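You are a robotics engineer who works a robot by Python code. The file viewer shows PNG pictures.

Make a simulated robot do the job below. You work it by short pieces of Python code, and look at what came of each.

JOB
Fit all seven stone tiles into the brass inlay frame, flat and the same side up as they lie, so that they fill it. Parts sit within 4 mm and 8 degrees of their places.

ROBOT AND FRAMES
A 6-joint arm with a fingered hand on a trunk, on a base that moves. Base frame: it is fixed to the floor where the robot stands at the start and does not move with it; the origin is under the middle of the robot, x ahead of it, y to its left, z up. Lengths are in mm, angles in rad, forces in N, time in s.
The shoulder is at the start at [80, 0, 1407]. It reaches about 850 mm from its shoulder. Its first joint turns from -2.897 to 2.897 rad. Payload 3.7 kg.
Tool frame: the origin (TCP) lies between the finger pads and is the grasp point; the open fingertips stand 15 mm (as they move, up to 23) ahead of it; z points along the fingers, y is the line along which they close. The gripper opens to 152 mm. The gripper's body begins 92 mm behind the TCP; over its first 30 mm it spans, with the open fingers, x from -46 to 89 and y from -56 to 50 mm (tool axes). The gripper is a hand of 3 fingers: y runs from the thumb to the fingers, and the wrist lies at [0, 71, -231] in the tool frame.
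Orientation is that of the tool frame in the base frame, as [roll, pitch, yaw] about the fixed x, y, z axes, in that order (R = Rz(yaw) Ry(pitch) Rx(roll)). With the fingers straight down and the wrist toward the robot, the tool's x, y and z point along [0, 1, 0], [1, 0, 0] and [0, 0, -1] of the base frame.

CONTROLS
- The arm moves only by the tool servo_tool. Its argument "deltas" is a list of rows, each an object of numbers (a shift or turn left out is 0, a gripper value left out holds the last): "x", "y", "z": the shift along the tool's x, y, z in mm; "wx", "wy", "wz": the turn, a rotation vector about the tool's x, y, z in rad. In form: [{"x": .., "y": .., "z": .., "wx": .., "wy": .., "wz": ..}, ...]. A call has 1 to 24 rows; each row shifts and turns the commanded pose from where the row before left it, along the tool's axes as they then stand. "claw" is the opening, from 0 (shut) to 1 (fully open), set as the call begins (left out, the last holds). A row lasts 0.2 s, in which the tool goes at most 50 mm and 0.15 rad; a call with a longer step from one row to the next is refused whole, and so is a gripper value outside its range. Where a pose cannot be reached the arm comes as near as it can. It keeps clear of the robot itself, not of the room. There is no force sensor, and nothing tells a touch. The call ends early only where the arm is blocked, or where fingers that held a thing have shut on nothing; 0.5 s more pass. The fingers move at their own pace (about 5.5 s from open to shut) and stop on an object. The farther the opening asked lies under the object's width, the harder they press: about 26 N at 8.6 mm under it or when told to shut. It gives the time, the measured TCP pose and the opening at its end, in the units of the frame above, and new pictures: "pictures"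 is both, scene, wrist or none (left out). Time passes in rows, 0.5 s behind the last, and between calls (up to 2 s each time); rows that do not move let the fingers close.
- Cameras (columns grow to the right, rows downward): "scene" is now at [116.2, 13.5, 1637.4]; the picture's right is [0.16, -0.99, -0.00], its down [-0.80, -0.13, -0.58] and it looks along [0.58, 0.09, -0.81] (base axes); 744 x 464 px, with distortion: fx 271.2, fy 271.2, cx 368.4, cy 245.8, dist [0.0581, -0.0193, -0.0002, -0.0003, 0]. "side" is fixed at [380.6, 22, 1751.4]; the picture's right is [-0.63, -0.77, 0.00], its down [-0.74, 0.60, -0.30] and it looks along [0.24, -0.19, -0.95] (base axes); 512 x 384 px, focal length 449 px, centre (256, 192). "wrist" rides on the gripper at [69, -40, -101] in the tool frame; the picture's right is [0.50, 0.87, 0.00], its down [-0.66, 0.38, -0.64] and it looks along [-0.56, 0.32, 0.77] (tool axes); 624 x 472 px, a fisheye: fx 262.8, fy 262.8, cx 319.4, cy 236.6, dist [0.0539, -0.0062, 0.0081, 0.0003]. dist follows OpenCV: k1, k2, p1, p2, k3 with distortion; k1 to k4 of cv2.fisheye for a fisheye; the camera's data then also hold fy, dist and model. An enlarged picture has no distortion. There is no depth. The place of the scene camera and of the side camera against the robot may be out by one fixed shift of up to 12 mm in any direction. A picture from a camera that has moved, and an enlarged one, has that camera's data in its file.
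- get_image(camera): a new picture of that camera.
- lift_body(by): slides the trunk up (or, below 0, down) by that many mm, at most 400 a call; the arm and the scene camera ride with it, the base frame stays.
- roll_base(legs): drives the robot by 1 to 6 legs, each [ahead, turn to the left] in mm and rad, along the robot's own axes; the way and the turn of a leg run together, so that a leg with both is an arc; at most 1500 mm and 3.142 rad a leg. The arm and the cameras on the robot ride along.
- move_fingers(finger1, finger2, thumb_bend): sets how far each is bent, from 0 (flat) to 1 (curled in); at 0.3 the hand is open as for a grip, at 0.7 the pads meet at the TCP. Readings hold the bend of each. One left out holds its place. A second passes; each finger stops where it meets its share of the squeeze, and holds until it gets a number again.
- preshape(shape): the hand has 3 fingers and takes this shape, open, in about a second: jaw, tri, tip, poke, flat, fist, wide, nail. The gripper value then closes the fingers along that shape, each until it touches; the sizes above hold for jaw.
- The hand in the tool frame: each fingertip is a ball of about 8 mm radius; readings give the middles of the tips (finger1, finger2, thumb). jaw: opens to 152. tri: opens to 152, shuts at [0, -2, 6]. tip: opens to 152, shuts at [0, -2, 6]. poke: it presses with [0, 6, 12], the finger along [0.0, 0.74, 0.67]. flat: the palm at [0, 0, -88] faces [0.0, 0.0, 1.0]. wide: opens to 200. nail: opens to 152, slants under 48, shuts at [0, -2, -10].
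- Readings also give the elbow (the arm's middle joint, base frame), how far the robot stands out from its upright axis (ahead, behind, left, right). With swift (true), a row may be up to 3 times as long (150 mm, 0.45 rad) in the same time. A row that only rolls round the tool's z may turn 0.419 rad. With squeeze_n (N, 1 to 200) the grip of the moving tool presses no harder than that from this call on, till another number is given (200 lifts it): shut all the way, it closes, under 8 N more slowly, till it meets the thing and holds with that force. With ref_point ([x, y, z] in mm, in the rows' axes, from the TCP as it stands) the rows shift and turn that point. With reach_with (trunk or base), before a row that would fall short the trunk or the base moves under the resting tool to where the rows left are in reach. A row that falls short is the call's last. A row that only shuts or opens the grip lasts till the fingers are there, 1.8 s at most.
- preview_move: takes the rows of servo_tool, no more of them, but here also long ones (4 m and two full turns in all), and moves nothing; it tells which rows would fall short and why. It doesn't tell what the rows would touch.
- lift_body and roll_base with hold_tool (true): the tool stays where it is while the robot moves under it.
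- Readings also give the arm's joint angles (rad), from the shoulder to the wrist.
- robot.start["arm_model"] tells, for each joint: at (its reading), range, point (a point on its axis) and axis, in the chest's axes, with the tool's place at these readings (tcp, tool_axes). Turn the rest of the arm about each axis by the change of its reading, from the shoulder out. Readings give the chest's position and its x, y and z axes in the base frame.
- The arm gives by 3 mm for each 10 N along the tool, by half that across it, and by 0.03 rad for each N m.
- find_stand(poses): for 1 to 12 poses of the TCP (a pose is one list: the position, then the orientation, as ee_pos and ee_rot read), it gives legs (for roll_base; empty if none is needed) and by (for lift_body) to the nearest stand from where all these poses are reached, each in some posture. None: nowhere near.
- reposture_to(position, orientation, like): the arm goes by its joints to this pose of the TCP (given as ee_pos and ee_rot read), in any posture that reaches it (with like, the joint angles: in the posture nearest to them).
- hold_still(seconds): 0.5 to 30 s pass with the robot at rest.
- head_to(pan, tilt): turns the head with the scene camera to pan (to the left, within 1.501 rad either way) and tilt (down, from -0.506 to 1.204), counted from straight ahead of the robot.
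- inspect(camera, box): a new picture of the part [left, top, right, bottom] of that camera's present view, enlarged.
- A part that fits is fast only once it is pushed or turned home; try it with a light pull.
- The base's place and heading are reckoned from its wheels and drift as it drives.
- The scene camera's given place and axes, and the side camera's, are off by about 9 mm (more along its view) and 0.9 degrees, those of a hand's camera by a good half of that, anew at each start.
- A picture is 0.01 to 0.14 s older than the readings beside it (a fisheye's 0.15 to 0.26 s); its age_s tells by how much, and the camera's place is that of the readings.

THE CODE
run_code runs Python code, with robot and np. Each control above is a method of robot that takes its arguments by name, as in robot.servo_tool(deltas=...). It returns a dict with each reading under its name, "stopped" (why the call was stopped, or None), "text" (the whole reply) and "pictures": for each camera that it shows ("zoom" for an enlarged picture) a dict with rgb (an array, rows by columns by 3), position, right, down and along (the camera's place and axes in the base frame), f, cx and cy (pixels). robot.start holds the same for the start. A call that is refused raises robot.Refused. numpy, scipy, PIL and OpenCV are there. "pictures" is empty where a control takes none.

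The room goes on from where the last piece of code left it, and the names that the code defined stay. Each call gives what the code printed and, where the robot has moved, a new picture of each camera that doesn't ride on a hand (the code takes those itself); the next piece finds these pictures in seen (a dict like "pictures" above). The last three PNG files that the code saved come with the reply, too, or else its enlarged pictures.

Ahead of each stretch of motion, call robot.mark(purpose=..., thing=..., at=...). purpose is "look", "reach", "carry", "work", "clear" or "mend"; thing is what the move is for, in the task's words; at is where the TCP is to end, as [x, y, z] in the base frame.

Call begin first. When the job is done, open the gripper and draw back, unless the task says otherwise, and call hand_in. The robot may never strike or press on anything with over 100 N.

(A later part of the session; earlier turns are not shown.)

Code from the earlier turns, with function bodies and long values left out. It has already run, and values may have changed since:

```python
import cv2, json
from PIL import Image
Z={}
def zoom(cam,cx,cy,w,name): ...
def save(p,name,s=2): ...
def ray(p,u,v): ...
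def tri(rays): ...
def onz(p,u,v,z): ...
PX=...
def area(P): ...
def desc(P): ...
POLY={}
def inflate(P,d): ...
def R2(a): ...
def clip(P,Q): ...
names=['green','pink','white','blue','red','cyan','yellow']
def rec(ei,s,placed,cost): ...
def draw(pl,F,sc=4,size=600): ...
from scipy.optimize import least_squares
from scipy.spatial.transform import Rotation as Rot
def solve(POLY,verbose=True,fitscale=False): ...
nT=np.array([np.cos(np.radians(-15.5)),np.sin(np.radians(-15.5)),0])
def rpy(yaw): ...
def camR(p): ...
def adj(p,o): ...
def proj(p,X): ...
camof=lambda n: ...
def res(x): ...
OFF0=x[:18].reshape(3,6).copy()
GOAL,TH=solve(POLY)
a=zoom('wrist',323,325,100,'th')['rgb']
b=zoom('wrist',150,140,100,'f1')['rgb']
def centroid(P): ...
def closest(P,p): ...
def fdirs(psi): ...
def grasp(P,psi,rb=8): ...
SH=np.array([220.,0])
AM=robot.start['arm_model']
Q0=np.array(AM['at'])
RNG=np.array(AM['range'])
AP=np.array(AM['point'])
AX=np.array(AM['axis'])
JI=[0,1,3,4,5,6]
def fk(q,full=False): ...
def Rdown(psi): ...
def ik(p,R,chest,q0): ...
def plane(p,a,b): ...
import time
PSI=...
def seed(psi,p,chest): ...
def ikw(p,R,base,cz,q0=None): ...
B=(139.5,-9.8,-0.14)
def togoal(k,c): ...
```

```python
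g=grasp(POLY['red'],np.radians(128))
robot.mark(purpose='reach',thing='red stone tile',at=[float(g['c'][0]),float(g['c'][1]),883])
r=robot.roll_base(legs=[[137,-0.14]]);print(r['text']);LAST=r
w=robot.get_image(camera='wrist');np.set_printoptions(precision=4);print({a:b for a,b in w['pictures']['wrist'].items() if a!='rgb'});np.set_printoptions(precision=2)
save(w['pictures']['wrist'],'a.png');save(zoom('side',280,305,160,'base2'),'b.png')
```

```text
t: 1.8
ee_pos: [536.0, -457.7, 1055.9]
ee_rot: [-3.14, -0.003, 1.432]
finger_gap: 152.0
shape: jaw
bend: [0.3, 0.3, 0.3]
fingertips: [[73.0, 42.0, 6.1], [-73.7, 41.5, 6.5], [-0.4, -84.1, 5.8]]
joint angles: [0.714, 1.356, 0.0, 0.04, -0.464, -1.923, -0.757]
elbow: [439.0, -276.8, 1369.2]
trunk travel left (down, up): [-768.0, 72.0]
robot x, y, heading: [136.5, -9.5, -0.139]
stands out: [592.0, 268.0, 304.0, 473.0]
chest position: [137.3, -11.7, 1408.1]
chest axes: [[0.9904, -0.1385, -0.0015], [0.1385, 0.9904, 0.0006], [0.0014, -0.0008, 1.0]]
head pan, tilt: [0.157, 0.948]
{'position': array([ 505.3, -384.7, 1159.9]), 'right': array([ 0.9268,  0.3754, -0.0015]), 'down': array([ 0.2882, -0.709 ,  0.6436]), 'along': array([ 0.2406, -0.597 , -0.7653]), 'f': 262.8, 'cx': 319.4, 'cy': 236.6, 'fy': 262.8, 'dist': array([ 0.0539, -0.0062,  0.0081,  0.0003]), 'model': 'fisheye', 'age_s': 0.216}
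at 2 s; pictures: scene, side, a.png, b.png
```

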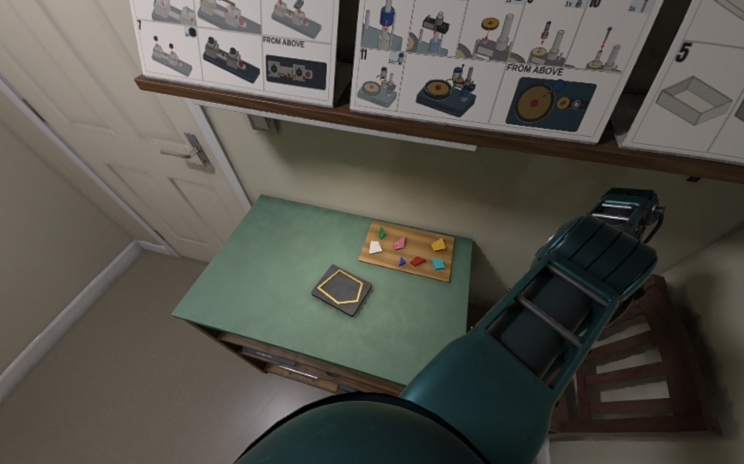

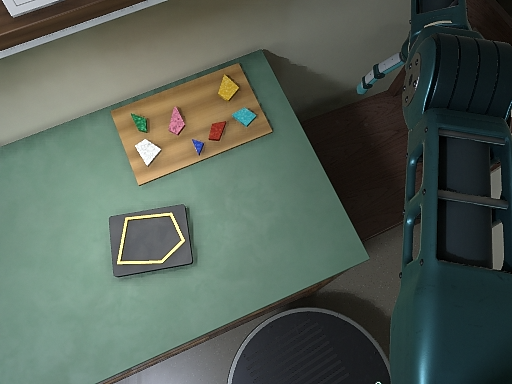

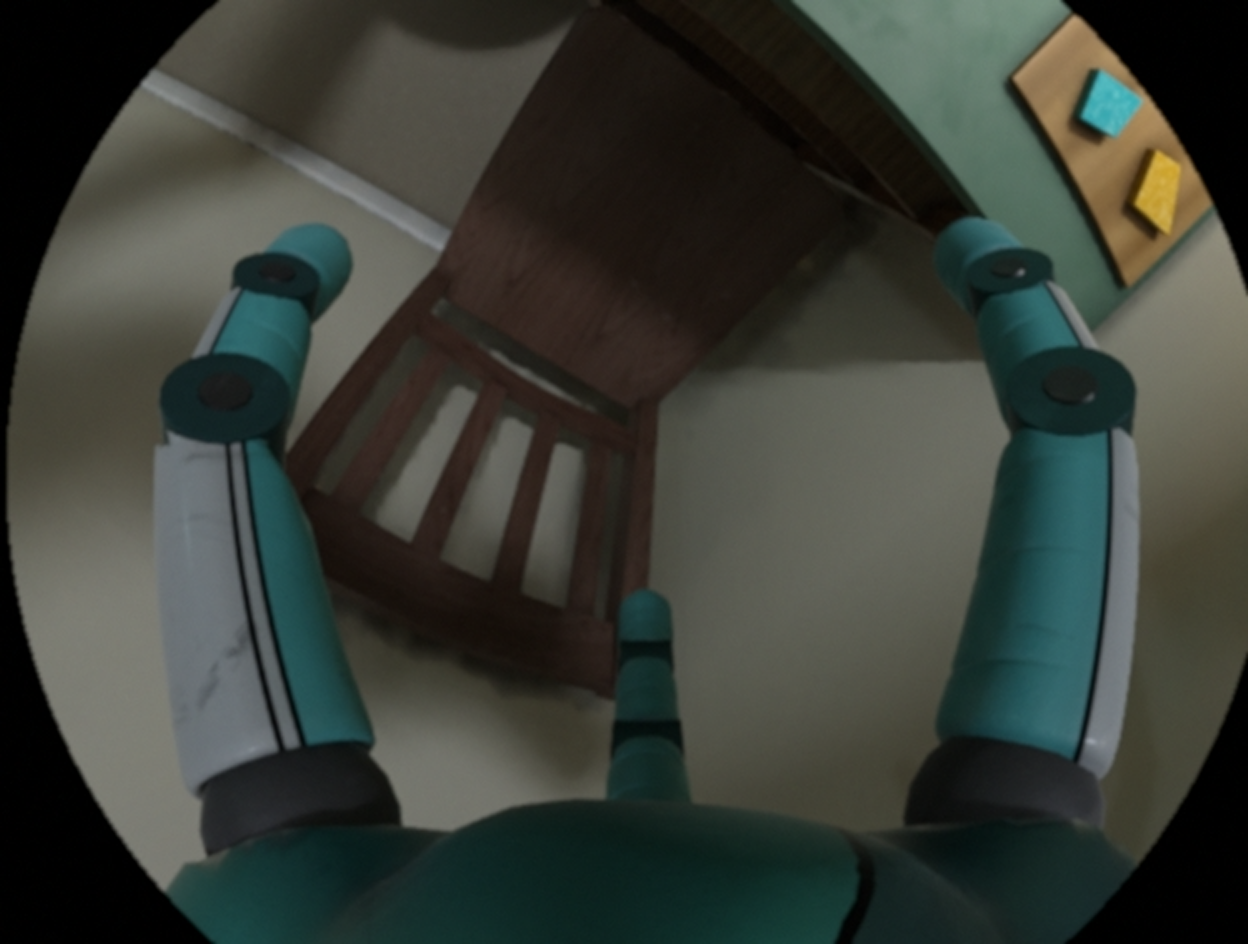

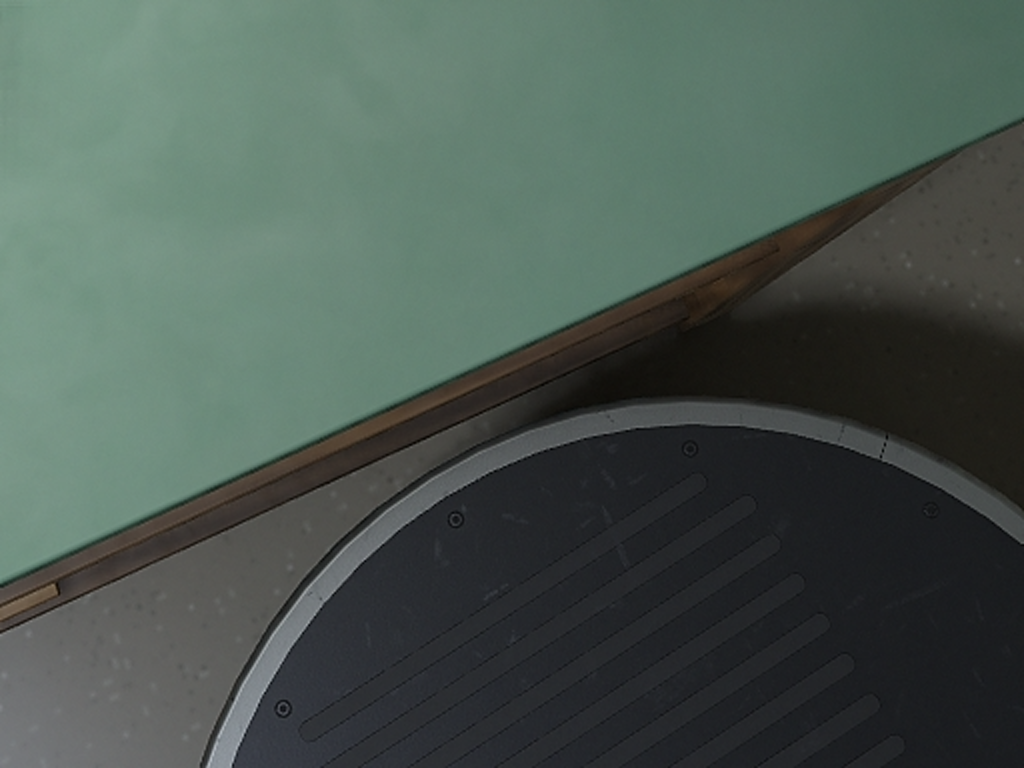

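```python
B=(136.7,-9.8,-0.139)
LOG=[]
def keep(r):
    global LAST
    LAST=r;LOG.append({k:v for k,v in r.items() if k not in('pictures','text')})
    if r['stopped']: print('STOPPED',r['stopped'])
    return r
def Ree(r): return Rot.from_euler('xyz',r['ee_rot']).as_matrix()
def chestz(r): return 1408.4+(72-r['trunk travel left (down, up)'][1])
def fkw(r):
    Rb=Rot.from_euler('z',B[2]).as_matrix();p,R=fk(np.array(r['joint angles']));return Rb@p+[B[0],B[1],chestz(r)],Rb@R
def psiof(R): return np.arctan2(R[1,1],R[0,1])
def rows_from(p0,R0,poses):
    rows=[]
    for p,R in poses:
        d=R0.T@(p-p0);w=Rot.from_matrix(R0.T@R).as_rotvec()
        rows.append(dict(zip(['x','y','z','wx','wy','wz'],map(float,np.r_[d,w]))));p0,R0=p,R
    return rows
def check(poses,cz=None,q=None,verbose=False):
    q=np.array(LAST['joint angles']) if q is None else q;cz=chestz(LAST) if cz is None else cz;worst=0;mm=9;el=9999
    for p,R in poses:
        q,e=ikw(p,R,B,cz,q);worst=max(worst,e);m=np.minimum(q-RNG[:,0],RNG[:,1]-q)[JI];mm=min(mm,m.min());el=min(el,fk(q,True)[2][3][2]+cz)
        if verbose: print(p.round(),round(np.degrees(psiof(R))),q[JI],round(e,1))
    return round(worst,2),round(mm,3),round(el),q
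def ease(n,a=0.25):
    t=np.linspace(0,1,n+1)[1:];v=1/(1-a)
    return np.where(t<a,v*t*t/(2*a),np.where(t>1-a,1-v*(1-t)**2/(2*a),v*(t-a/2)))
def bez(P,s):
    P=[np.array(p,float) for p in P]
    while len(P)>1:P=[a*(1-s)+b*s for a,b in zip(P[:-1],P[1:])]
    return P[0]
def wzoom(X,pad=8,cam='wrist',base=None,off=None):
    p=base if base is not None else robot.get_image(camera=cam)['pictures'][cam]
    uv=proj(p if off is None else adj(p,off),X);H,W=p['rgb'].shape[:2]
    lo=np.clip(uv.min(0)-pad,0,[W-4,H-4]);hi=np.clip(uv.max(0)+pad,lo+4,[W,H])
    return robot.inspect(camera=cam,box=[int(lo[0]),int(lo[1]),int(hi[0]),int(hi[1])])['pictures']['zoom']
def P3(P,z): return np.c_[P,np.full(len(P),z)]
Z['w1']=wzoom(np.vstack([P3(POLY[k],870) for k in('cyan','yellow')]));W1=w['pictures']['wrist'];R1=LAST
Z['tipsopen']=[zoom('wrist',*c,100,'tmp') for c in [(495,145),(323,325),(150,145)]]
Z['c2A']=wzoom(np.vstack([P3(POLY[k],870) for k in names]),cam='scene');Z['c2F']=wzoom(P3(POLY['outer'],874),cam='scene')
CMD=[np.array([535.3,-457.3,1058.5]),Rdown(-0.139)];print(fkw(LAST)[0])
A=[[535.3,-457.3,1058.5,-8],[610,-390,1058,37],[730,-230,1040,83],[762,-182,975,128]]
PATH=[(b[:3],Rdown(np.radians(b[3]))) for b in [bez(A,s) for s in ease(21,0.2)]]
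print(check(PATH,verbose=True))
print(robot.preview_move(deltas=rows_from(*CMD,PATH))['text'])
```

```text
[ 535.79 -457.15 1059.37]
[ 537. -456. 1058.] -7 [ 0.71  1.36  0.03 -0.47 -1.91 -0.77] 0.5
[ 542. -451. 1058.] -4 [ 0.69  1.36  0.03 -0.49 -1.9  -0.8 ] 2.4
[ 550. -443. 1058.] 1 [ 0.67  1.35  0.03 -0.51 -1.88 -0.85] 5.6
[ 562. -431. 1058.] 7 [ 0.63  1.35  0.03 -0.55 -1.85 -0.92] 10.4
[ 577. -415. 1057.] 15 [ 0.58  1.35  0.03 -0.58 -1.81 -1.  ] 16.1
[ 593. -398. 1055.] 23 [ 0.53  1.34  0.03 -0.61 -1.76 -1.08] 21.6
[ 609. -380. 1053.] 32 [ 0.48  1.34  0.03 -0.64 -1.72 -1.15] 26.7
[ 625. -361. 1050.] 40 [ 0.43  1.33  0.03 -0.66 -1.67 -1.22] 31.3
[ 641. -342. 1047.] 48 [ 0.38  1.32  0.03 -0.68 -1.61 -1.29] 35.2
[ 657. -322. 1043.] 56 [ 0.33  1.32  0.03 -0.69 -1.56 -1.36] 38.4
[ 672. -303. 1039.] 64 [ 0.28  1.31  0.03 -0.7  -1.5  -1.43] 41.0
[ 687. -284. 1033.] 72 [ 0.24  1.3   0.03 -0.71 -1.43 -1.5 ] 42.8
[ 701. -265. 1027.] 80 [ 0.2   1.29  0.03 -0.72 -1.36 -1.57] 44.1
[ 715. -248. 1021.] 88 [ 0.16  1.28  0.03 -0.71 -1.28 -1.64] 44.8
[ 727. -231. 1013.] 97 [ 0.13  1.26  0.03 -0.71 -1.2  -1.72] 45.0
[ 738. -216. 1005.] 105 [ 0.1   1.25  0.03 -0.7  -1.12 -1.81] 44.9
[ 748. -202.  995.] 113 [ 0.08  1.23  0.03 -0.68 -1.03 -1.9 ] 44.4
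[ 755. -192.  987.] 119 [ 0.07  1.22  0.03 -0.65 -0.95 -1.99] 43.9
[ 759. -186.  980.] 124 [ 0.07  1.21  0.03 -0.63 -0.89 -2.06] 43.3
[ 761. -183.  976.] 127 [ 0.06  1.2   0.03 -0.62 -0.86 -2.1 ] 43.0
[ 762. -182.  975.] 128 [ 0.06  1.2   0.03 -0.61 -0.85 -2.12] 42.8
(np.float64(45.02), np.float64(0.0), 1317, array([ 0.06,  1.2 ,  0.  ,  0.03, -0.61, -0.85, -2.12]))
would fall short: row 3, 4, 5, 7, 12, 14, 15, 16, 17, 18, 21 (row 3: joint 3 at its end (1 is at the shoulder); short by 12.0 mm and 0.087 rad; another posture of the arm reaches the last pose; with reach_with the robot looks for a place from which the rows are in reach)
fingertips at the last pose, as now bent (base frame): [[679.0, -194.0, 968.0], [794.0, -104.0, 968.0], [814.0, -248.0, 968.0]]
at 2 s; pictures: scene, side, 033_zoom.png, 035_zoom.png, 037_zoom.png
```

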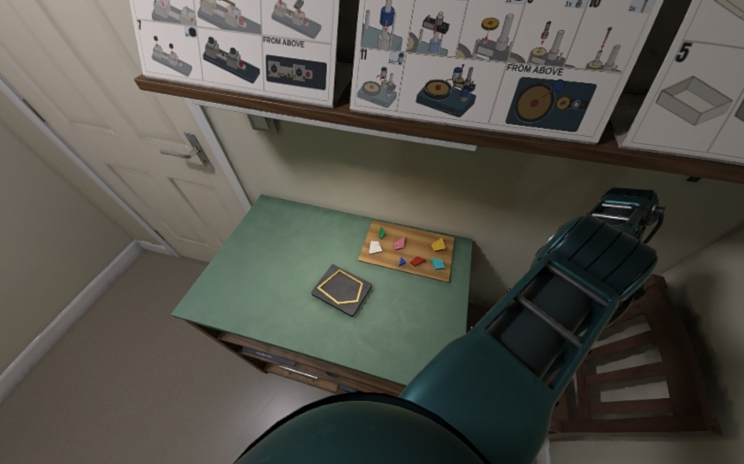

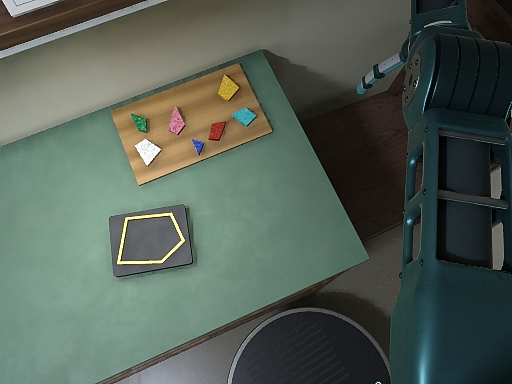

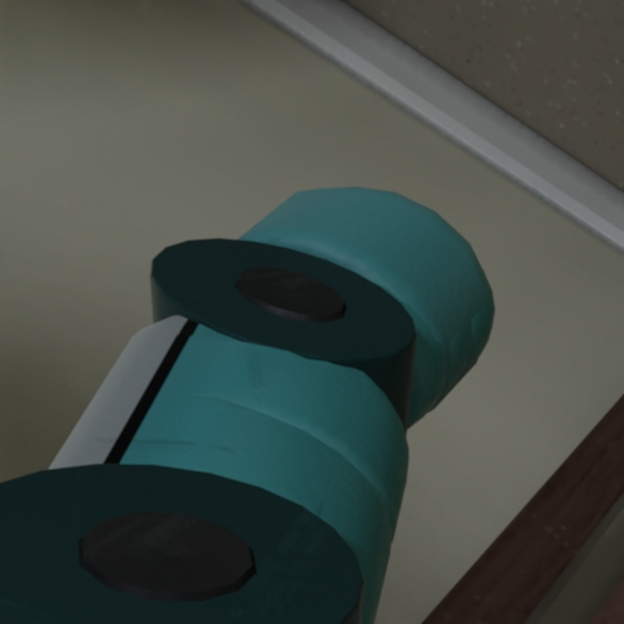

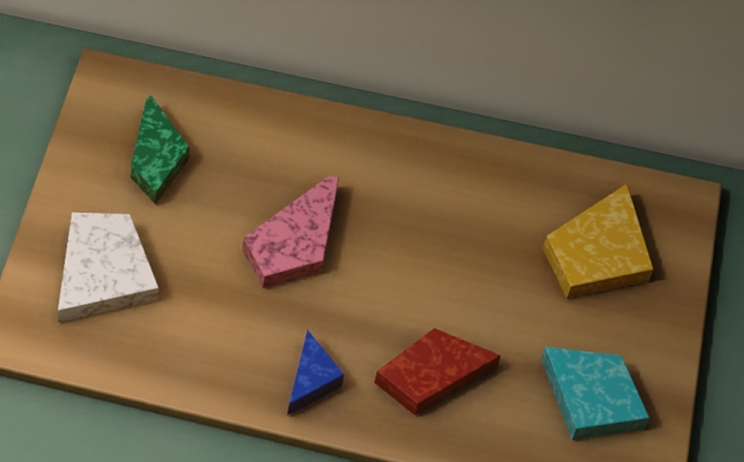

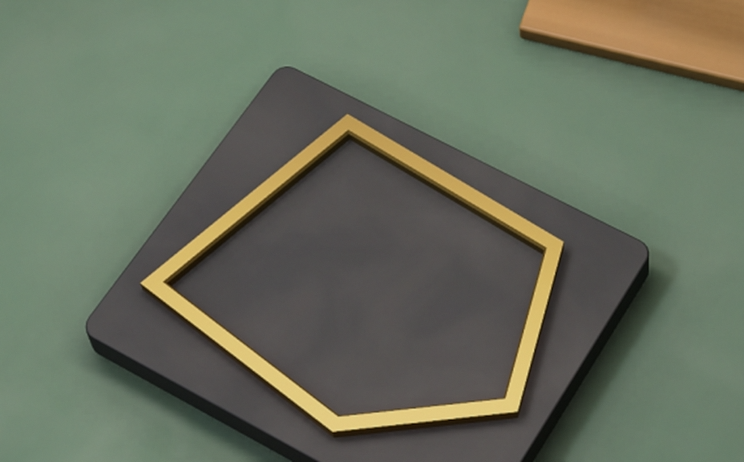

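```python
p1=np.array([735,-215,990.]);ps=np.radians(90)
q1,e=ikw(p1,Rdown(ps),B,chestz(LAST));print(q1,e)
qs=np.array(LAST['joint angles']);zs=[]
for s_ in np.linspace(0,1,8):
    p,R=fkw({**LAST,'joint angles':qs+(q1-qs)*s_});zs.append(p[2]);print(p,p@nT,R[:,2])
assert e<0.1 and min(zs)>950
r=keep(robot.reposture_to(position=p1.tolist(),orientation=Rot.from_matrix(Rdown(ps)).as_euler('xyz').tolist(),like=q1.tolist()));print(r['text'])
CMD=[p1,Rdown(ps)]
w=robot.get_image(camera='wrist')['pictures']['wrist'];save(w,'a.png');print(fkw(r)[0],w['position'])
```

```text
[ 0.09  0.81  0.    0.99 -0.68 -1.59 -1.89] 3.1859338809167117e-13
[ 535.79 -457.15 1059.37] 638.4730069733718 [ 0.  0. -1.]
[ 584.93 -433.99 1043.77] 679.6327156813088 [ 0.05  0.02 -1.  ]
[ 627.8  -404.18 1030.11] 712.9810370147296 [ 0.08  0.04 -1.  ]
[ 663.58 -369.46 1018.24] 738.1814580435841 [ 0.09  0.06 -0.99]
[ 691.93 -331.58 1008.13] 755.3744792786439 [ 0.08  0.07 -0.99]
[ 712.93 -292.26  999.89] 765.1050622393567 [ 0.05  0.07 -1.  ]
[ 727.05 -252.99  993.74] 768.2164591286792 [ 0.03  0.05 -1.  ]
[ 735. -215.  990.] 765.724633965163 [-0. -0. -1.]
t: 4.0
ee_pos: [735.0, -215.7, 989.5]
ee_rot: [-3.141, -0.002, -3.14]
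finger_gap: 152.0
shape: jaw
bend: [0.3, 0.3, 0.3]
fingertips: [[73.0, 42.0, 6.1], [-73.7, 41.5, 6.5], [-0.4, -84.1, 5.8]]
joint angles: [0.091, 0.81, 0.0, 0.981, -0.679, -1.593, -1.892]
elbow: [478.7, -82.4, 1199.3]
trunk travel left (down, up): [-768.0, 72.0]
robot x, y, heading: [136.5, -9.5, -0.139]
stands out: [701.0, 268.0, 304.0, 304.0]
chest position: [136.6, -11.1, 1406.7]
chest axes: [[0.9903, -0.1387, 0.0], [0.1387, 0.9903, 0.0002], [0.0, -0.0002, 1.0]]
head pan, tilt: [0.159, 0.948]
[ 736.07 -213.97  991.2 ] [ 665.7 -254.7 1092.2]
at 4 s; pictures: scene, side, a.png
```

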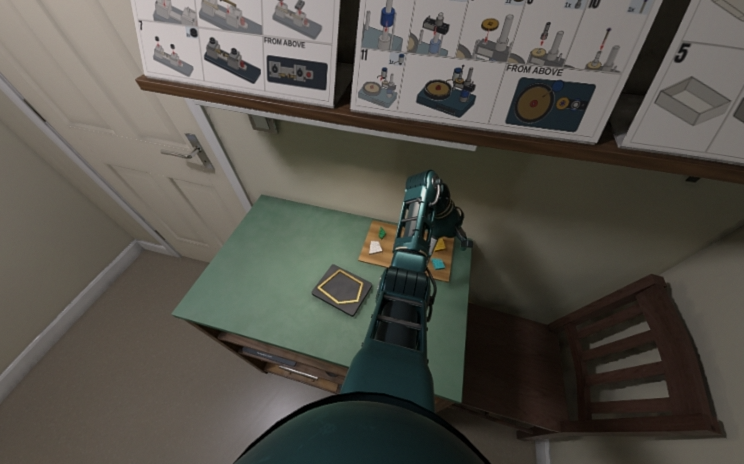

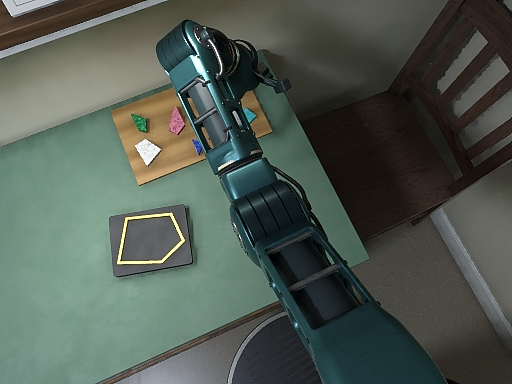

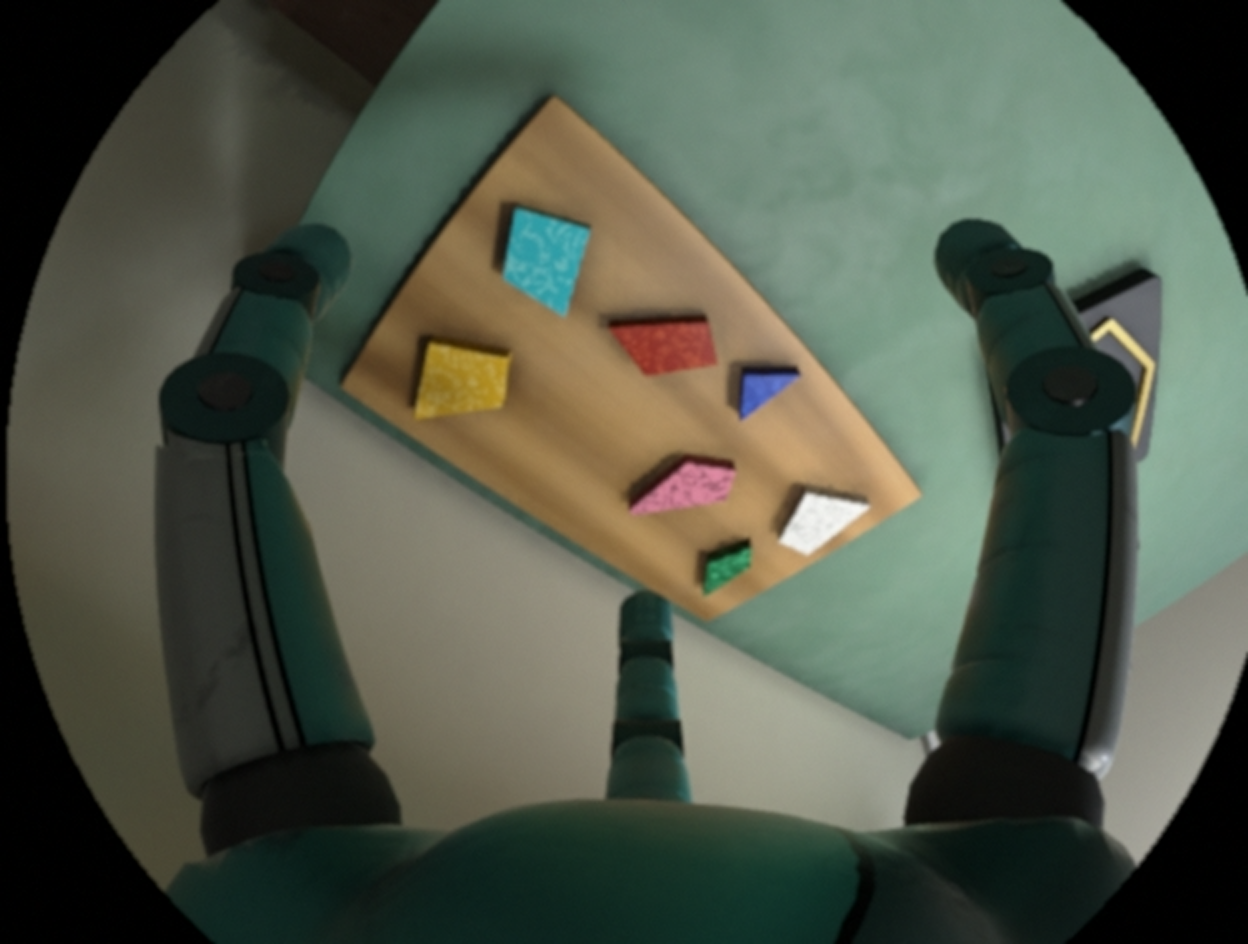

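```python
from scipy import ndimage as ndi
def prep(p):
    if '_g' not in p:
        im=cv2.GaussianBlur(np.sqrt(p['rgb'].astype(np.float32)+10)*16,(0,0),0.8)
        p['_g']=(cv2.Sobel(im,cv2.CV_32F,1,0)/8,cv2.Sobel(im,cv2.CV_32F,0,1)/8)
    return p['_g']
def strip(p,a,b,offs,mask=None,trim=0.06):
    gx,gy=prep(p);L=np.linalg.norm(b-a);d=(b-a)/L;n=np.array([-d[1],d[0]]);tr=max(trim,min(0.3,3/L));t=np.linspace(tr,1-tr,int(np.clip(L/1.5,8,200)))
    c=a+t[:,None]*(b-a);H,W=gx.shape[:2];m=abs(offs).max()*0.5+2
    ok=(c[:,0]>m)&(c[:,0]<W-m)&(c[:,1]>m)&(c[:,1]<H-m)
    if mask is not None: ok[ok]=mask[c[ok,1].astype(int),c[ok,0].astype(int)]==0
    if ok.sum()<6: return None
    t=t[ok];c=c[ok];xy=(c[:,None]+offs[None,:,None]*n-0.5).astype(np.float32)
    G=cv2.remap(gx,xy[...,0],xy[...,1],cv2.INTER_CUBIC)*n[0]+cv2.remap(gy,xy[...,0],xy[...,1],cv2.INTER_CUBIC)*n[1]
    return t,c,n,G
def linefit(p,a,b,rng=4,mask=None,sl=None):
    sl=rng*0.75 if sl is None else sl
    st=0.2;K=int((rng+sl)/st)+2;offs=np.arange(-K,K+1)*st;s=strip(p,a,b,offs,mask)
    if s is None: return None
    t,c,n,G=s;u=(t-t[0])/(t[-1]-t[0])*2-1;k=int(rng/st);best=(-1,)
    for sh in np.arange(-sl,sl+1e-6,0.2):
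        idx=K+np.arange(-k,k+1)[None]+np.round(u*sh/st).astype(int)[:,None];A=G[np.arange(len(t))[:,None],idx]
        sc=np.sqrt(np.linalg.norm(ndi.uniform_filter1d(A,min(25,len(t)),axis=0),axis=2)).mean(0)**2;j=sc.argmax()
        if sc[j]>best[0]: best=(sc[j],(j-k)*st,sh,j in(0,2*k),np.median(sc))
    sc,o,sh,edge,med=best
    return dict(pts=np.array([c[0]+n*(o-sh),c[-1]+n*(o+sh)]),sc=sc,edge=edge,L=np.linalg.norm(c[-1]-c[0]),o=o)
def prism_edges(top,bot,eye,vert=True):
    n=len(top);E=[];vis=[]
    for i in range(n):
        j=(i+1)%n;E.append((i,j));nr=np.cross(top[j]-top[i],top[i]-bot[i]);nr/=np.linalg.norm(nr);v=eye-top[i];vis.append(nr@v/np.linalg.norm(v))
        if vis[-1]>0.07:E.append((n+i,n+j))
        elif vis[-1]>-0.005:E.pop()
    if vert:
        for i in range(n):
            if max(vis[i],vis[i-1])>0.15 and min(vis[i],vis[i-1])<-0.1:E.append((i,n+i))
    return E
def shiftsearch(p,segs,rng=60,mask=None):
    gx,gy=prep(p);H,W=gx.shape[:2];tot=np.zeros((2*rng+1,2*rng+1))
    for a,b in segs:
        L=np.linalg.norm(b-a);d=(b-a)/L;G=gx*-d[1]+gy*d[0]
        if mask is not None:G=G*(mask==0)[...,None]
        G=np.pad(cv2.GaussianBlur(G.astype(np.float32),(0,0),2),((rng,rng),(rng,rng),(0,0)));acc=np.zeros((2*rng+1,2*rng+1,3))
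        for t in np.linspace(.05,.95,int(L/4)+2):
            x,y=(a+t*(b-a)).astype(int)
            if 0<=x<W and 0<=y<H: acc+=G[y:y+2*rng+1,x:x+2*rng+1]
        tot+=ndi.maximum_filter(np.linalg.norm(acc,axis=2),3)
    j=np.unravel_index(cv2.GaussianBlur(tot,(0,0),1.5).argmax(),tot.shape);return np.array([j[1]-rng,j[0]-rng],float)
def overlay(p,segs,col=(255,0,255),im=None):
    im=p['rgb'].copy() if im is None else im
    for a,b in segs: cv2.line(im,tuple(int(v) for v in np.clip((a-0.5)*16,-1e6,1e6)),tuple(int(v) for v in np.clip((b-0.5)*16,-1e6,1e6)),col,1,cv2.LINE_AA,4)
    return im
def mosaic(ims,nc,name):
    h=max(i.shape[0] for i in ims);w_=max(i.shape[1] for i in ims);M=np.zeros((h*((len(ims)+nc-1)//nc),w_*nc,3),np.uint8)
    for k,i in enumerate(ims):M[k//nc*h:k//nc*h+i.shape[0],k%nc*w_:k%nc*w_+i.shape[1]]=i
    Image.fromarray(M).save(name)
ZT,TK=870.5,9.0
def verts(k): return np.vstack([P3(POLY[k],ZT),P3(POLY[k],ZT-TK)])
VIEWS={}
VIEWS['v2']=dict(r=LOG[-1],full=w,pics={k:wzoom(verts(k),14,base=w,off=OFF0[2]) for k in names})
ims=[]
for k,p in VIEWS['v2']['pics'].items():
    q=adj(p,OFF0[2]);V=verts(k);n=len(V)//2;uv=proj(q,V);E=prism_edges(V[:n],V[n:],q['position']);sh=shiftsearch(p,[(uv[i],uv[j]) for i,j in E]);print(k,sh,p['f'],p['rgb'].shape)
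    ims.append(overlay(p,[(uv[i]+sh,uv[j]+sh) for i,j in E])[100:524,100:524])
mosaic(ims,4,'a.png')
```

```text
green [-21. -11.] 2327.8 (624, 624, 3)
pink [-26. -22.] 1982.5 (624, 624, 3)
white [-13. -20.] 1926.0 (624, 624, 3)
blue [-31. -41.] 2327.8 (624, 624, 3)
red [-35. -36.] 1937.1 (624, 624, 3)
cyan [-56. -47.] 1630.6 (624, 624, 3)
yellow [-58. -33.] 1864.8 (624, 624, 3)
at 4 s; pictures: a.png
```

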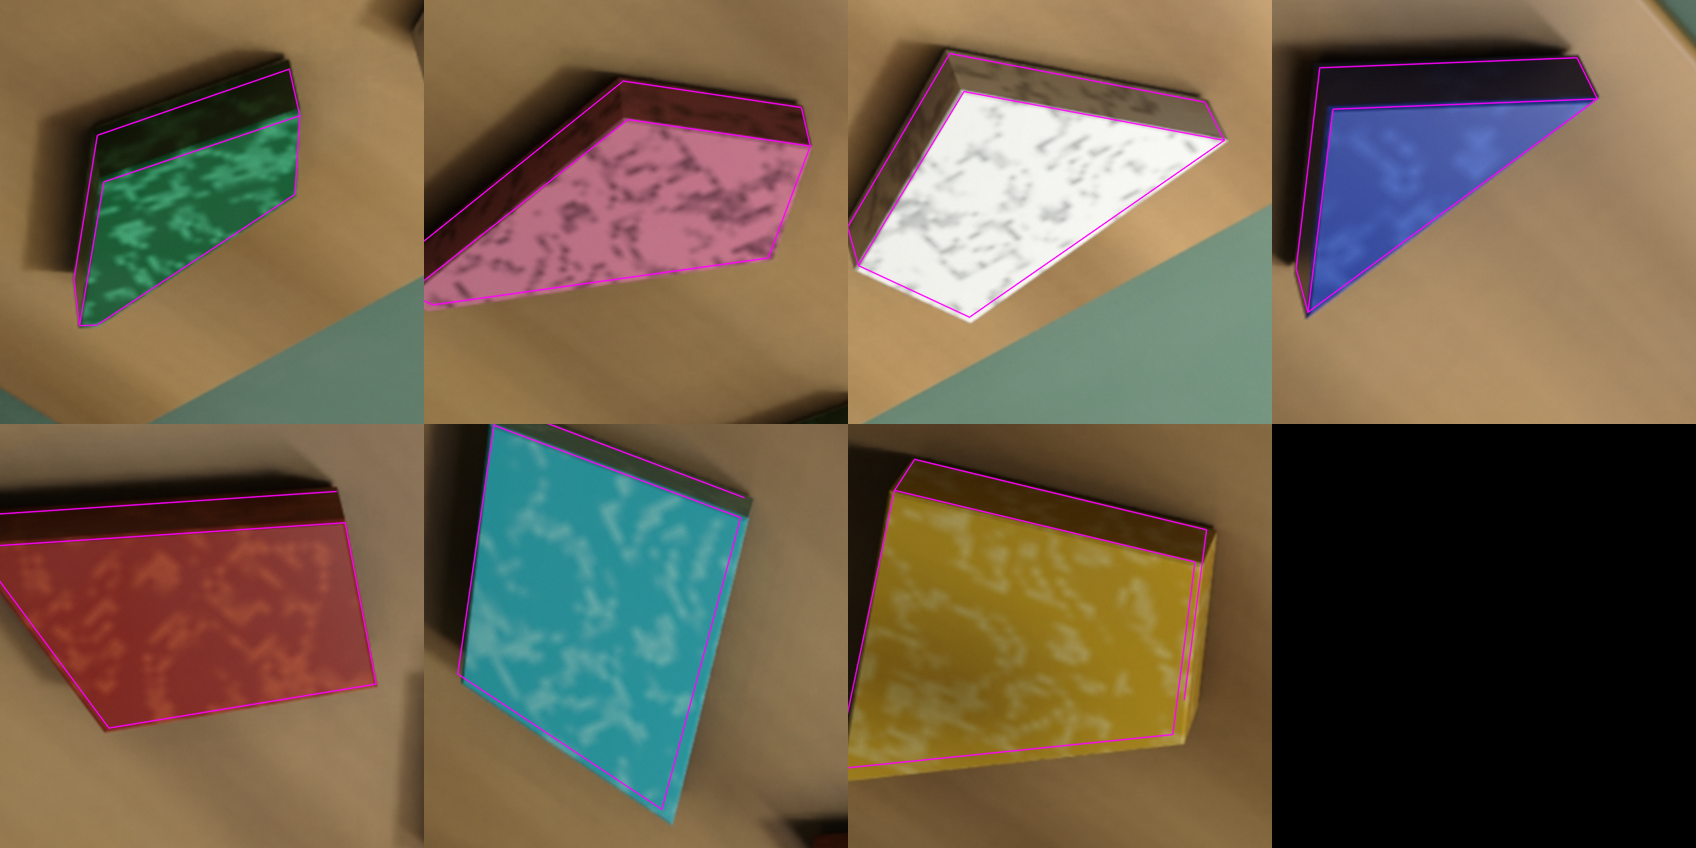

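```python
ZT,TK,ZF,RH=870.5,10.0,874.6,4.0
HE=OFF0[2].copy()
VIEWS['v2'].update(kind='w',off=np.zeros(6),sd=(.3,.0005))
VIEWS['side']=dict(kind='f',off=OFF0[0].copy(),sd=(10,.012),pics={k:Z[PX[k][0]] for k in names+['frame']})
VIEWS['sc1']=dict(kind='f',off=OFF0[1].copy(),sd=(12,.012),pics={**{k:Z['cA'] for k in names},'frame':Z['cF']})
VIEWS['sc2']=dict(kind='f',off=OFF0[1].copy(),sd=(12,.012),pics={**{k:Z['c2A'] for k in names},'frame':Z['c2F']})
VIEWS['v0']=dict(kind='w',off=np.zeros(6),sd=(1.5,.003),pics={k:Z['w0'] for k in['red','blue','pink']})
VIEWS['v1']=dict(kind='w',off=np.zeros(6),sd=(1,.001),pics={k:Z['w1'] for k in['cyan','yellow']})
def verts(k,POLY_=None,zs=None):
    Pq=POLY if POLY_ is None else POLY_;zt,tk,zf,rh=(ZT,TK,ZF,RH) if zs is None else zs
    if k=='frame': return np.vstack([P3(Pq['frame'],zf),P3(Pq['outer'],zf),P3(Pq['frame'],zf-rh)])
    return np.vstack([P3(Pq[k],zt),P3(Pq[k],zt-tk)])
def edges(k,V,eye):
    if k=='frame': return [(i,(i+1)%5) for i in range(5)]+[(5+i,5+(i+1)%5) for i in range(5)]
    n=len(V)//2;return prism_edges(V[:n],V[n:],eye)
def vcam(v,p): return adj(p,v['off']+(HE if v['kind']=='w' else 0))
def measure(p,q,k,V,rng,shift=0,mask=None,toponly=False):
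    uv=proj(q,V);E=edges(k,V,q['position']);out=[]
    if shift: uv=uv+shiftsearch(p,[(uv[i],uv[j]) for i,j in E],shift,mask)
    for i,j in E:
        top=k=='frame' or max(i,j)<len(V)//2
        if (toponly and not top) or np.linalg.norm(uv[i]-uv[j])<7: continue
        m=linefit(p,uv[i],uv[j],rng,mask,min(rng*.6,3))
        if m and not m['edge'] and m['sc']>1.5:
            out.append(dict(k=k,i=i,j=j,pts=m['pts'],d=np.c_[(m['pts']-[p['cx'],p['cy']])/p['f'],[1,1]],f=p['f'],w=min(1,np.sqrt(m['L']/60))*(1 if top else .35)*min(1,m['sc']/5),sc=m['sc']))
    return out
def lineres(obs,Vs,pos,R):
    A=(np.array([Vs[o['k']][o['i']] for o in obs])-pos)@R;Bb=(np.array([Vs[o['k']][o['j']] for o in obs])-pos)@R
    n=np.cross(A,Bb);n/=np.linalg.norm(n[:,:2],axis=1)[:,None]
    return (np.einsum('nij,nj->ni',np.array([o['d'] for o in obs]),n)*np.array([o['f']*o['w'] for o in obs])[:,None]).ravel()
def remeasure(vn,rng,shift=0,toponly=False):
    v=VIEWS[vn];v['obs']=sum([measure(p,vcam(v,p),k,verts(k),rng,shift,p.get('mask'),toponly) for k,p in v['pics'].items()],[])
KEYS=names+['frame','outer']
EXTRA=lambda he:np.zeros(0)
def rob(r,c=1.0): return np.sign(r)*c*np.sqrt(np.log1p((r/c)**2))
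def BA():
    global HE,ZT,TK,ZF
    vs=[v for v in VIEWS.values() if v.get('obs')];P0=np.concatenate([POLY[k].ravel() for k in KEYS])
    def un(x):
        Pq={};i=9+6*len(vs)
        for k in KEYS:Pq[k]=x[i:i+POLY[k].size].reshape(-1,2);i+=POLY[k].size
        return Pq
    def f(x,split=False):
        Pq=un(x);Vs={k:verts(k,Pq,(*x[6:9],RH)) for k in names+['frame']};r=[];pr=[x[:3]/4,x[3:6]/.008,(x[9+6*len(vs):]-P0)/10,EXTRA(x[:6])]
        for i,v in enumerate(vs):
            o=x[9+6*i:15+6*i];p=next(iter(v['pics'].values()));q=adj(p,o+(x[:6] if v['kind']=='w' else 0))
            r.append(lineres(v['obs'],Vs,q['position'],camR(q)));pr+=[o[:3]/v['sd'][0],o[3:]/v['sd'][1]]
        if split:return r
        return np.concatenate([rob(np.concatenate(r)/.5,1.5)]+pr)
    s=least_squares(f,np.r_[HE,ZT,TK,ZF,np.concatenate([v['off'] for v in vs]),P0],x_scale='jac',max_nfev=40);x=s.x
    HE=x[:6];ZT,TK,ZF=x[6:9];POLY.update(un(x));sd=np.sqrt(np.diag(np.linalg.inv(s.jac.T@s.jac)));m=np.array([1,1,1,1e3,1e3,1e3])
    print('HE',HE*m,sd[:6]*m,'ZT,TK,ZF',x[6:9],sd[6:9])
    for i,(v,r) in enumerate(zip(vs,f(x,True))):
        v['off']=x[9+6*i:15+6*i];print([n for n in VIEWS if VIEWS[n] is v][0],v['off']*m,len(r),'med',np.median(abs(r)).round(2),'n>1.5',(abs(r)>1.5).sum())
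t0=time.time()
for vn in VIEWS: remeasure(vn,{'v2':11}.get(vn,2),{'v2':70}.get(vn,25),True)
BA()
for vn in VIEWS: remeasure(vn,{'v2':4}.get(vn,1.6))
BA();print(time.time()-t0)
```

```text
Traceback (most recent call last):
  File "code19", line 58, in <module>
    BA()
    ~~^^
  File "code19", line 52, in BA
    HE=x[:6];ZT,TK,ZF=x[6:9];POLY.update(un(x));sd=np.sqrt(np.diag(np.linalg.inv(s.jac.T@s.jac)));m=np.array([1,1,1,1e3,1e3,1e3])
                                                                   ~~~~~~~~~~~~~^^^^^^^^^^^^^^^
numpy.linalg.LinAlgError: Singular matrix
at 4 s; pictures: none, as the robot has not moved
```

```python
def BA():
    global HE,ZT,TK,ZF
    vs=[v for v in VIEWS.values() if v.get('obs')];P0=np.concatenate([POLY[k].ravel() for k in KEYS])
    def un(x):
        Pq={};i=9+6*len(vs)
        for k in KEYS:Pq[k]=x[i:i+POLY[k].size].reshape(-1,2).copy();i+=POLY[k].size
        return Pq
    def f(x,split=False):
        Pq=un(x);Vs={k:verts(k,Pq,(*x[6:9],RH)) for k in names+['frame']};r=[];pr=[x[:3]/4,x[3:6]/.008,(x[9+6*len(vs):]-P0)/10,EXTRA(x[:6]),[x[7]-10]]
        for i,v in enumerate(vs):
            o=x[9+6*i:15+6*i];p=next(iter(v['pics'].values()));q=adj(p,o+(x[:6] if v['kind']=='w' else 0))
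            r.append(lineres(v['obs'],Vs,q['position'],camR(q)));pr+=[o[:3]/v['sd'][0],o[3:]/v['sd'][1]]
        if split:return r
        return np.concatenate([rob(np.concatenate(r)/.5,1.5)]+pr)
    s=least_squares(f,np.r_[HE,ZT,TK,ZF,np.concatenate([v['off'] for v in vs]),P0],x_scale='jac',max_nfev=60);x=s.x
    HE=x[:6].copy();ZT,TK,ZF=x[6:9];POLY.update(un(x));sd=np.sqrt(np.diag(np.linalg.inv(s.jac.T@s.jac)));m=np.array([1,1,1,1e3,1e3,1e3])
    print('HE',HE*m,sd[:6]*m,'ZT,TK,ZF',x[6:9],sd[6:9],s.nfev)
    for i,(v,r) in enumerate(zip(vs,f(x,True))):
        v['off']=x[9+6*i:15+6*i].copy();print([n for n in VIEWS if VIEWS[n] is v][0],v['off']*m,len(r),'med',np.median(abs(r)).round(2),'n>1.5',(abs(r)>1.5).sum())
TK=10.;t0=time.time()
BA()
for vn in VIEWS: remeasure(vn,{'v2':4}.get(vn,1.6))
BA();print(time.time()-t0)
def show(vn,k,crop=None):
    v=VIEWS[vn];p=v['pics'][k];q=vcam(v,p);im=None
    for kk in v['pics']:
        if v['pics'][kk] is p:
            V=verts(kk);uv=proj(q,V);im=overlay(p,[(uv[i],uv[j]) for i,j in edges(kk,V,q['position'])],im=im)
    return im
mosaic([show('v2',k)[40:560,40:560] for k in names]+[show('v1','cyan')[:520,:520]],4,'a.png')
mosaic([show('side',k) for k in('white','red','frame')]+[show('sc2','red'),show('sc2','frame'),show('v0','red')[200:]],3,'b.png')
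GOAL,TH=solve(POLY)
```

```text
HE [-1.26  5.1   8.   -4.69 -1.38  5.56] [0.84 2.34 2.79 1.58 2.56 2.87] ZT,TK,ZF [867.26  10.   870.9 ] [3.88 1.   3.97] 27
v2 [ 0.05  0.05  0.03  0.06 -0.18  0.25] 54 med 0.15 n>1.5 0
side [ -2.47  -6.4   -0.65  -2.18   5.71 -17.14] 74 med 0.16 n>1.5 0
sc1 [ 15.51 -11.55  -6.22  -0.88  -2.19  -1.2 ] 74 med 0.17 n>1.5 2
sc2 [ 11.22 -12.15  -4.28   0.05   1.59  -1.11] 74 med 0.13 n>1.5 0
v0 [-0.55 -0.03  0.71 -1.52  0.79 -3.36] 24 med 0.29 n>1.5 1
v1 [-0.34 -0.24 -0.16 -0.16  0.62 -0.53] 16 med 0.18 n>1.5 0
HE [-1.65  4.49  7.57 -6.43 -2.04  7.61] [0.84 2.33 2.79 1.48 2.55 2.86] ZT,TK,ZF [867.75  10.24 870.96] [3.88 0.11 3.96] 36
v2 [ 0.04  0.06  0.02  0.05 -0.23  0.29] 96 med 0.16 n>1.5 3
side [ -0.38  -9.38  -0.59  -4.87   3.88 -15.39] 108 med 0.16 n>1.5 0
sc1 [ 17.57 -10.75  -6.56   0.47  -3.58   0.47] 112 med 0.12 n>1.5 0
sc2 [ 13.75 -11.5   -4.27   1.26  -0.22   1.18] 112 med 0.09 n>1.5 0
v0 [-0.54 -0.01  0.62 -1.32  0.45 -3.22] 38 med 0.18 n>1.5 1
v1 [-0.3  -0.34  0.01 -0.14  0.85 -0.68] 32 med 0.12 n>1.5 0
5.377769231796265
('green', 2, 'red', 2) [1.19 0.95]
('pink', 3, 'yellow', 2) [1.22 1.14]
('white', 2, 'cyan', 0) [0.85 0.94]
('pink', 2, 'cyan', 1) [1.02 1.02]
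('yellow', 3, 'white', 1) [1.08 1.05]
('blue', 2, 'green', 0) [1.23 1.24]
('yellow', 0, 'blue', 1) [1.21 1.15]
('red', 3, 'white', 0) [0.9  0.99]
('green', 1, 'white', 0) [1.06 1.01]
('green', 4, 'frame', 0) [0.64 0.91]
('blue', 0, 'frame', 0) [1.05 0.96]
('yellow', 1, 'frame', 0) [0.95 0.77]
('pink', 4, 'frame', 0) [0.88 1.11]
('pink', 0, 'frame', 1) [0.83 0.77]
('pink', 1, 'frame', 2) [1.04 1.07]
('cyan', 2, 'frame', 2) [0.66 0.79]
('cyan', 3, 'frame', 3) [0.88 0.8 ]
('white', 3, 'frame', 3) [1.02 0.87]
('red', 0, 'frame', 3) [0.89 0.91]
('red', 1, 'frame', 4) [0.82 0.69]
('green', 3, 'frame', 4) [0.89 1.03]
scale,gap,framegap [1750.76    1.07    0.88]
{'green': np.float64(106.7), 'pink': np.float64(146.2), 'white': np.float64(-31.3), 'blue': np.float64(-69.2), 'red': np.float64(-167.4), 'cyan': np.float64(-25.3), 'yellow': np.float64(-52.1)}
at 4 s; pictures: none, as the robot has not moved
```

```python
Z['tipsopen2']=[zoom('wrist',*c,100,'tmp') for c in [(495,145),(323,325),(150,145)]]
def claw(r): return float((r-8)/76.)
def run(poses,**kw):
    global CMD
    rows=rows_from(*CMD,poses)
    for i in range(0,len(rows),24):
        r=keep(robot.servo_tool(deltas=rows[i:i+24],**kw))
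        if r['stopped']: print(r['text']);raise RuntimeError('stopped')
        CMD=list(poses[min(i+23,len(rows)-1)])
    return r
def cur4():
    return np.r_[CMD[0],np.degrees(psiof(CMD[1]))]
def bpath(A,n,a=0.25): return [(b[:3],Rdown(np.radians(b[3]))) for b in [bez(A,s) for s in ease(n,a)]]
g=grasp(POLY['red'],np.radians(128));print(g)
print([min(closest(POLY[k],g['c']+(g['r']+5)*u)[0] for k in names if k!='red') for u in fdirs(np.radians(128))])
PATH=bpath([cur4(),[*g['c'],960,128],[*g['c'],915,128]],16)
c=check(PATH);print(c);assert c[0]<0.1
r=run(PATH,claw=claw(g['r']+4.5));print(r['text'])
w=robot.get_image(camera='wrist')['pictures']['wrist'];save(w,'a.png');print(CMD[0],fkw(r)[0],w['position'])
```

```text
{'c': array([ 766.49, -187.14]), 'r': np.float64(23.38690087821366), 'dev': array([ 25.35, -27.6 ,  25.66]), 'edges': [1, 3, 2], 'marg': array([13.24, 15.69, 12.73]), 'com': np.float64(6.6618796759855465), 'ok': np.True_}
[np.float64(47.75142318621353), np.float64(25.016064751445118), np.float64(25.93060481305769)]
(np.float64(0.0), np.float64(0.422), 1180, array([ 0.08,  0.75,  0.  ,  0.82, -0.49, -1.05, -2.31]))
t: 7.6
ee_pos: [766.7, -188.2, 913.0]
ee_rot: [3.14, -0.004, -2.482]
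finger_gap: 39.9
shape: jaw
bend: [0.6, 0.6, 0.59]
fingertips: [[24.2, 13.4, 6.4], [-24.2, 13.8, 5.1], [0.1, -28.6, 6.1]]
joint angles: [0.072, 0.752, 0.0, 0.808, -0.497, -1.051, -2.307]
elbow: [468.3, -78.6, 1182.7]
joints allow a turn about the tool's z of: [0.349, -0.524]
trunk travel left (down, up): [-768.0, 72.0]
robot x, y, heading: [136.5, -9.5, -0.139]
stands out: [708.0, 268.0, 304.0, 304.0]
chest position: [136.8, -11.0, 1406.7]
chest axes: [[0.9903, -0.1387, -0.0001], [0.1387, 0.9903, 0.0], [0.0001, 0.0, 1.0]]
head pan, tilt: [0.159, 0.948]
[ 766.49 -187.14  915.  ] [ 766.74 -185.33  914.53] [ 736.5 -259.7 1015.3]
at 8 s; pictures: scene, side, a.png
```

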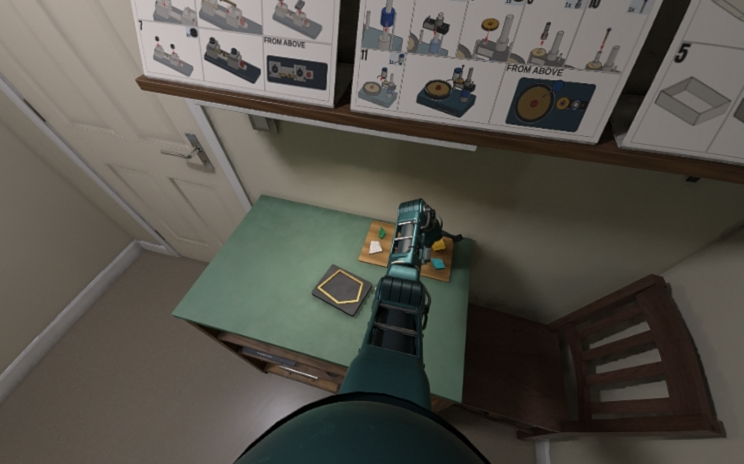

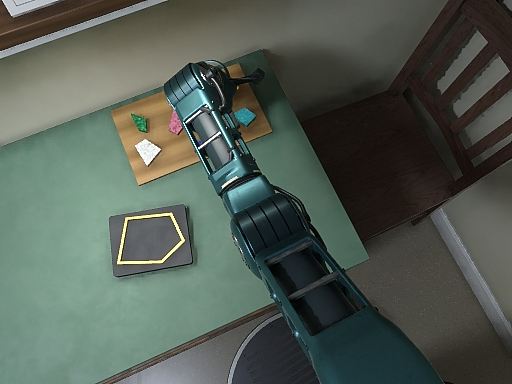

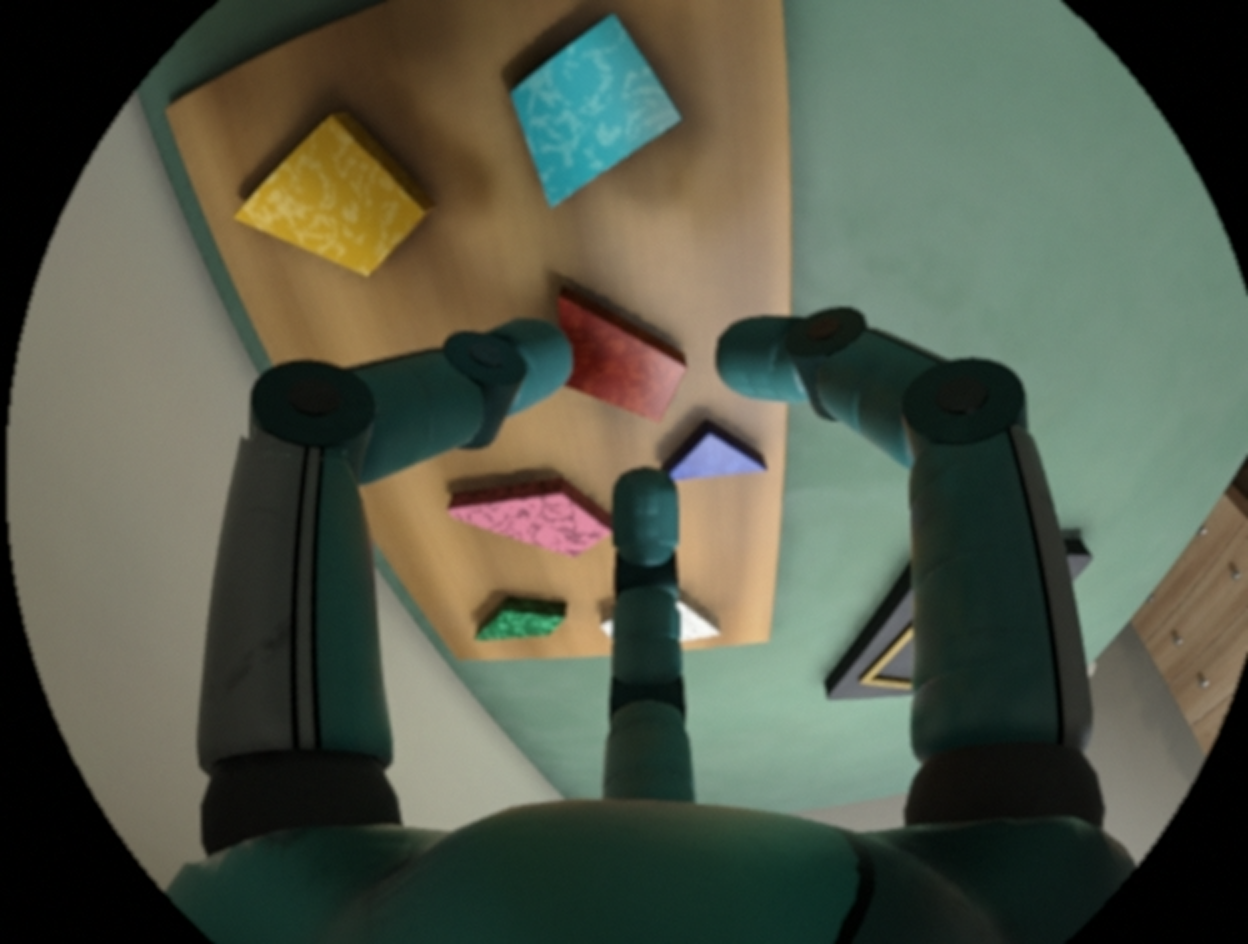

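```python
VIEWS['v3']=dict(r=LOG[-1],full=w,kind='w',off=np.zeros(6),sd=(.3,.0005),pics={k:wzoom(verts(k),8,base=w,off=HE) for k in names if k!='white'})
Z['tips3']=[zoom('wrist',*c,100,'tmp') for c in [(385,180),(323,255),(260,180)]]
mosaic([p['rgb'] for p in Z['tips3']+Z['tipsopen']],3,'a.png')
remeasure('v3',6,40,True);BA();remeasure('v3',4);BA()
mosaic([show('v3',k) for k in VIEWS['v3']['pics']],3,'b.png')
```

```text
HE [-1.4   4.48  8.46 -6.69 -2.27  4.82] [0.54 2.29 2.67 0.87 2.18 2.4 ] ZT,TK,ZF [865.2   10.37 868.47] [3.6  0.1  3.71] 30
v2 [ 0.04 -0.19  0.42  0.45 -1.18  2.36] 96 med 0.19 n>1.5 3
side [ -2.07  -7.54  -3.49  -4.07   4.86 -15.26] 108 med 0.17 n>1.5 0
sc1 [ 14.57 -10.19  -9.01   0.34  -2.57   0.49] 112 med 0.13 n>1.5 0
sc2 [ 11.12 -11.11  -6.55   1.35   0.95   1.07] 112 med 0.09 n>1.5 0
v0 [-0.97 -0.11  0.5  -0.56  0.63 -2.06] 38 med 0.2 n>1.5 1
v1 [-0.53  0.13 -0.09 -0.17  0.68 -0.33] 32 med 0.13 n>1.5 0
v3 [ 0.04  0.21 -0.39 -0.42  0.98 -2.2 ] 42 med 0.21 n>1.5 6
HE [-1.57  4.41  8.66 -7.06 -2.32  4.8 ] [0.53 2.29 2.67 0.87 2.18 2.4 ] ZT,TK,ZF [864.84  10.44 868.09] [3.6  0.07 3.71] 30
v2 [ 0.09 -0.16  0.39  0.47 -1.14  2.38] 96 med 0.16 n>1.5 2
side [ -1.48  -7.47  -4.33  -4.1    4.1  -15.15] 108 med 0.15 n>1.5 0
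sc1 [14.48 -9.88 -9.93  0.66 -2.88  0.53] 112 med 0.12 n>1.5 0
sc2 [ 11.2  -10.95  -7.4    1.65   0.57   1.17] 112 med 0.09 n>1.5 0
v0 [-0.96 -0.12  0.35 -0.35  0.74 -1.94] 38 med 0.22 n>1.5 1
v1 [-0.48  0.26 -0.26 -0.12  0.71 -0.27] 32 med 0.16 n>1.5 0
v3 [-0.01  0.16 -0.33 -0.45  0.93 -2.24] 64 med 0.2 n>1.5 2
at 8 s; pictures: a.png, b.png
```

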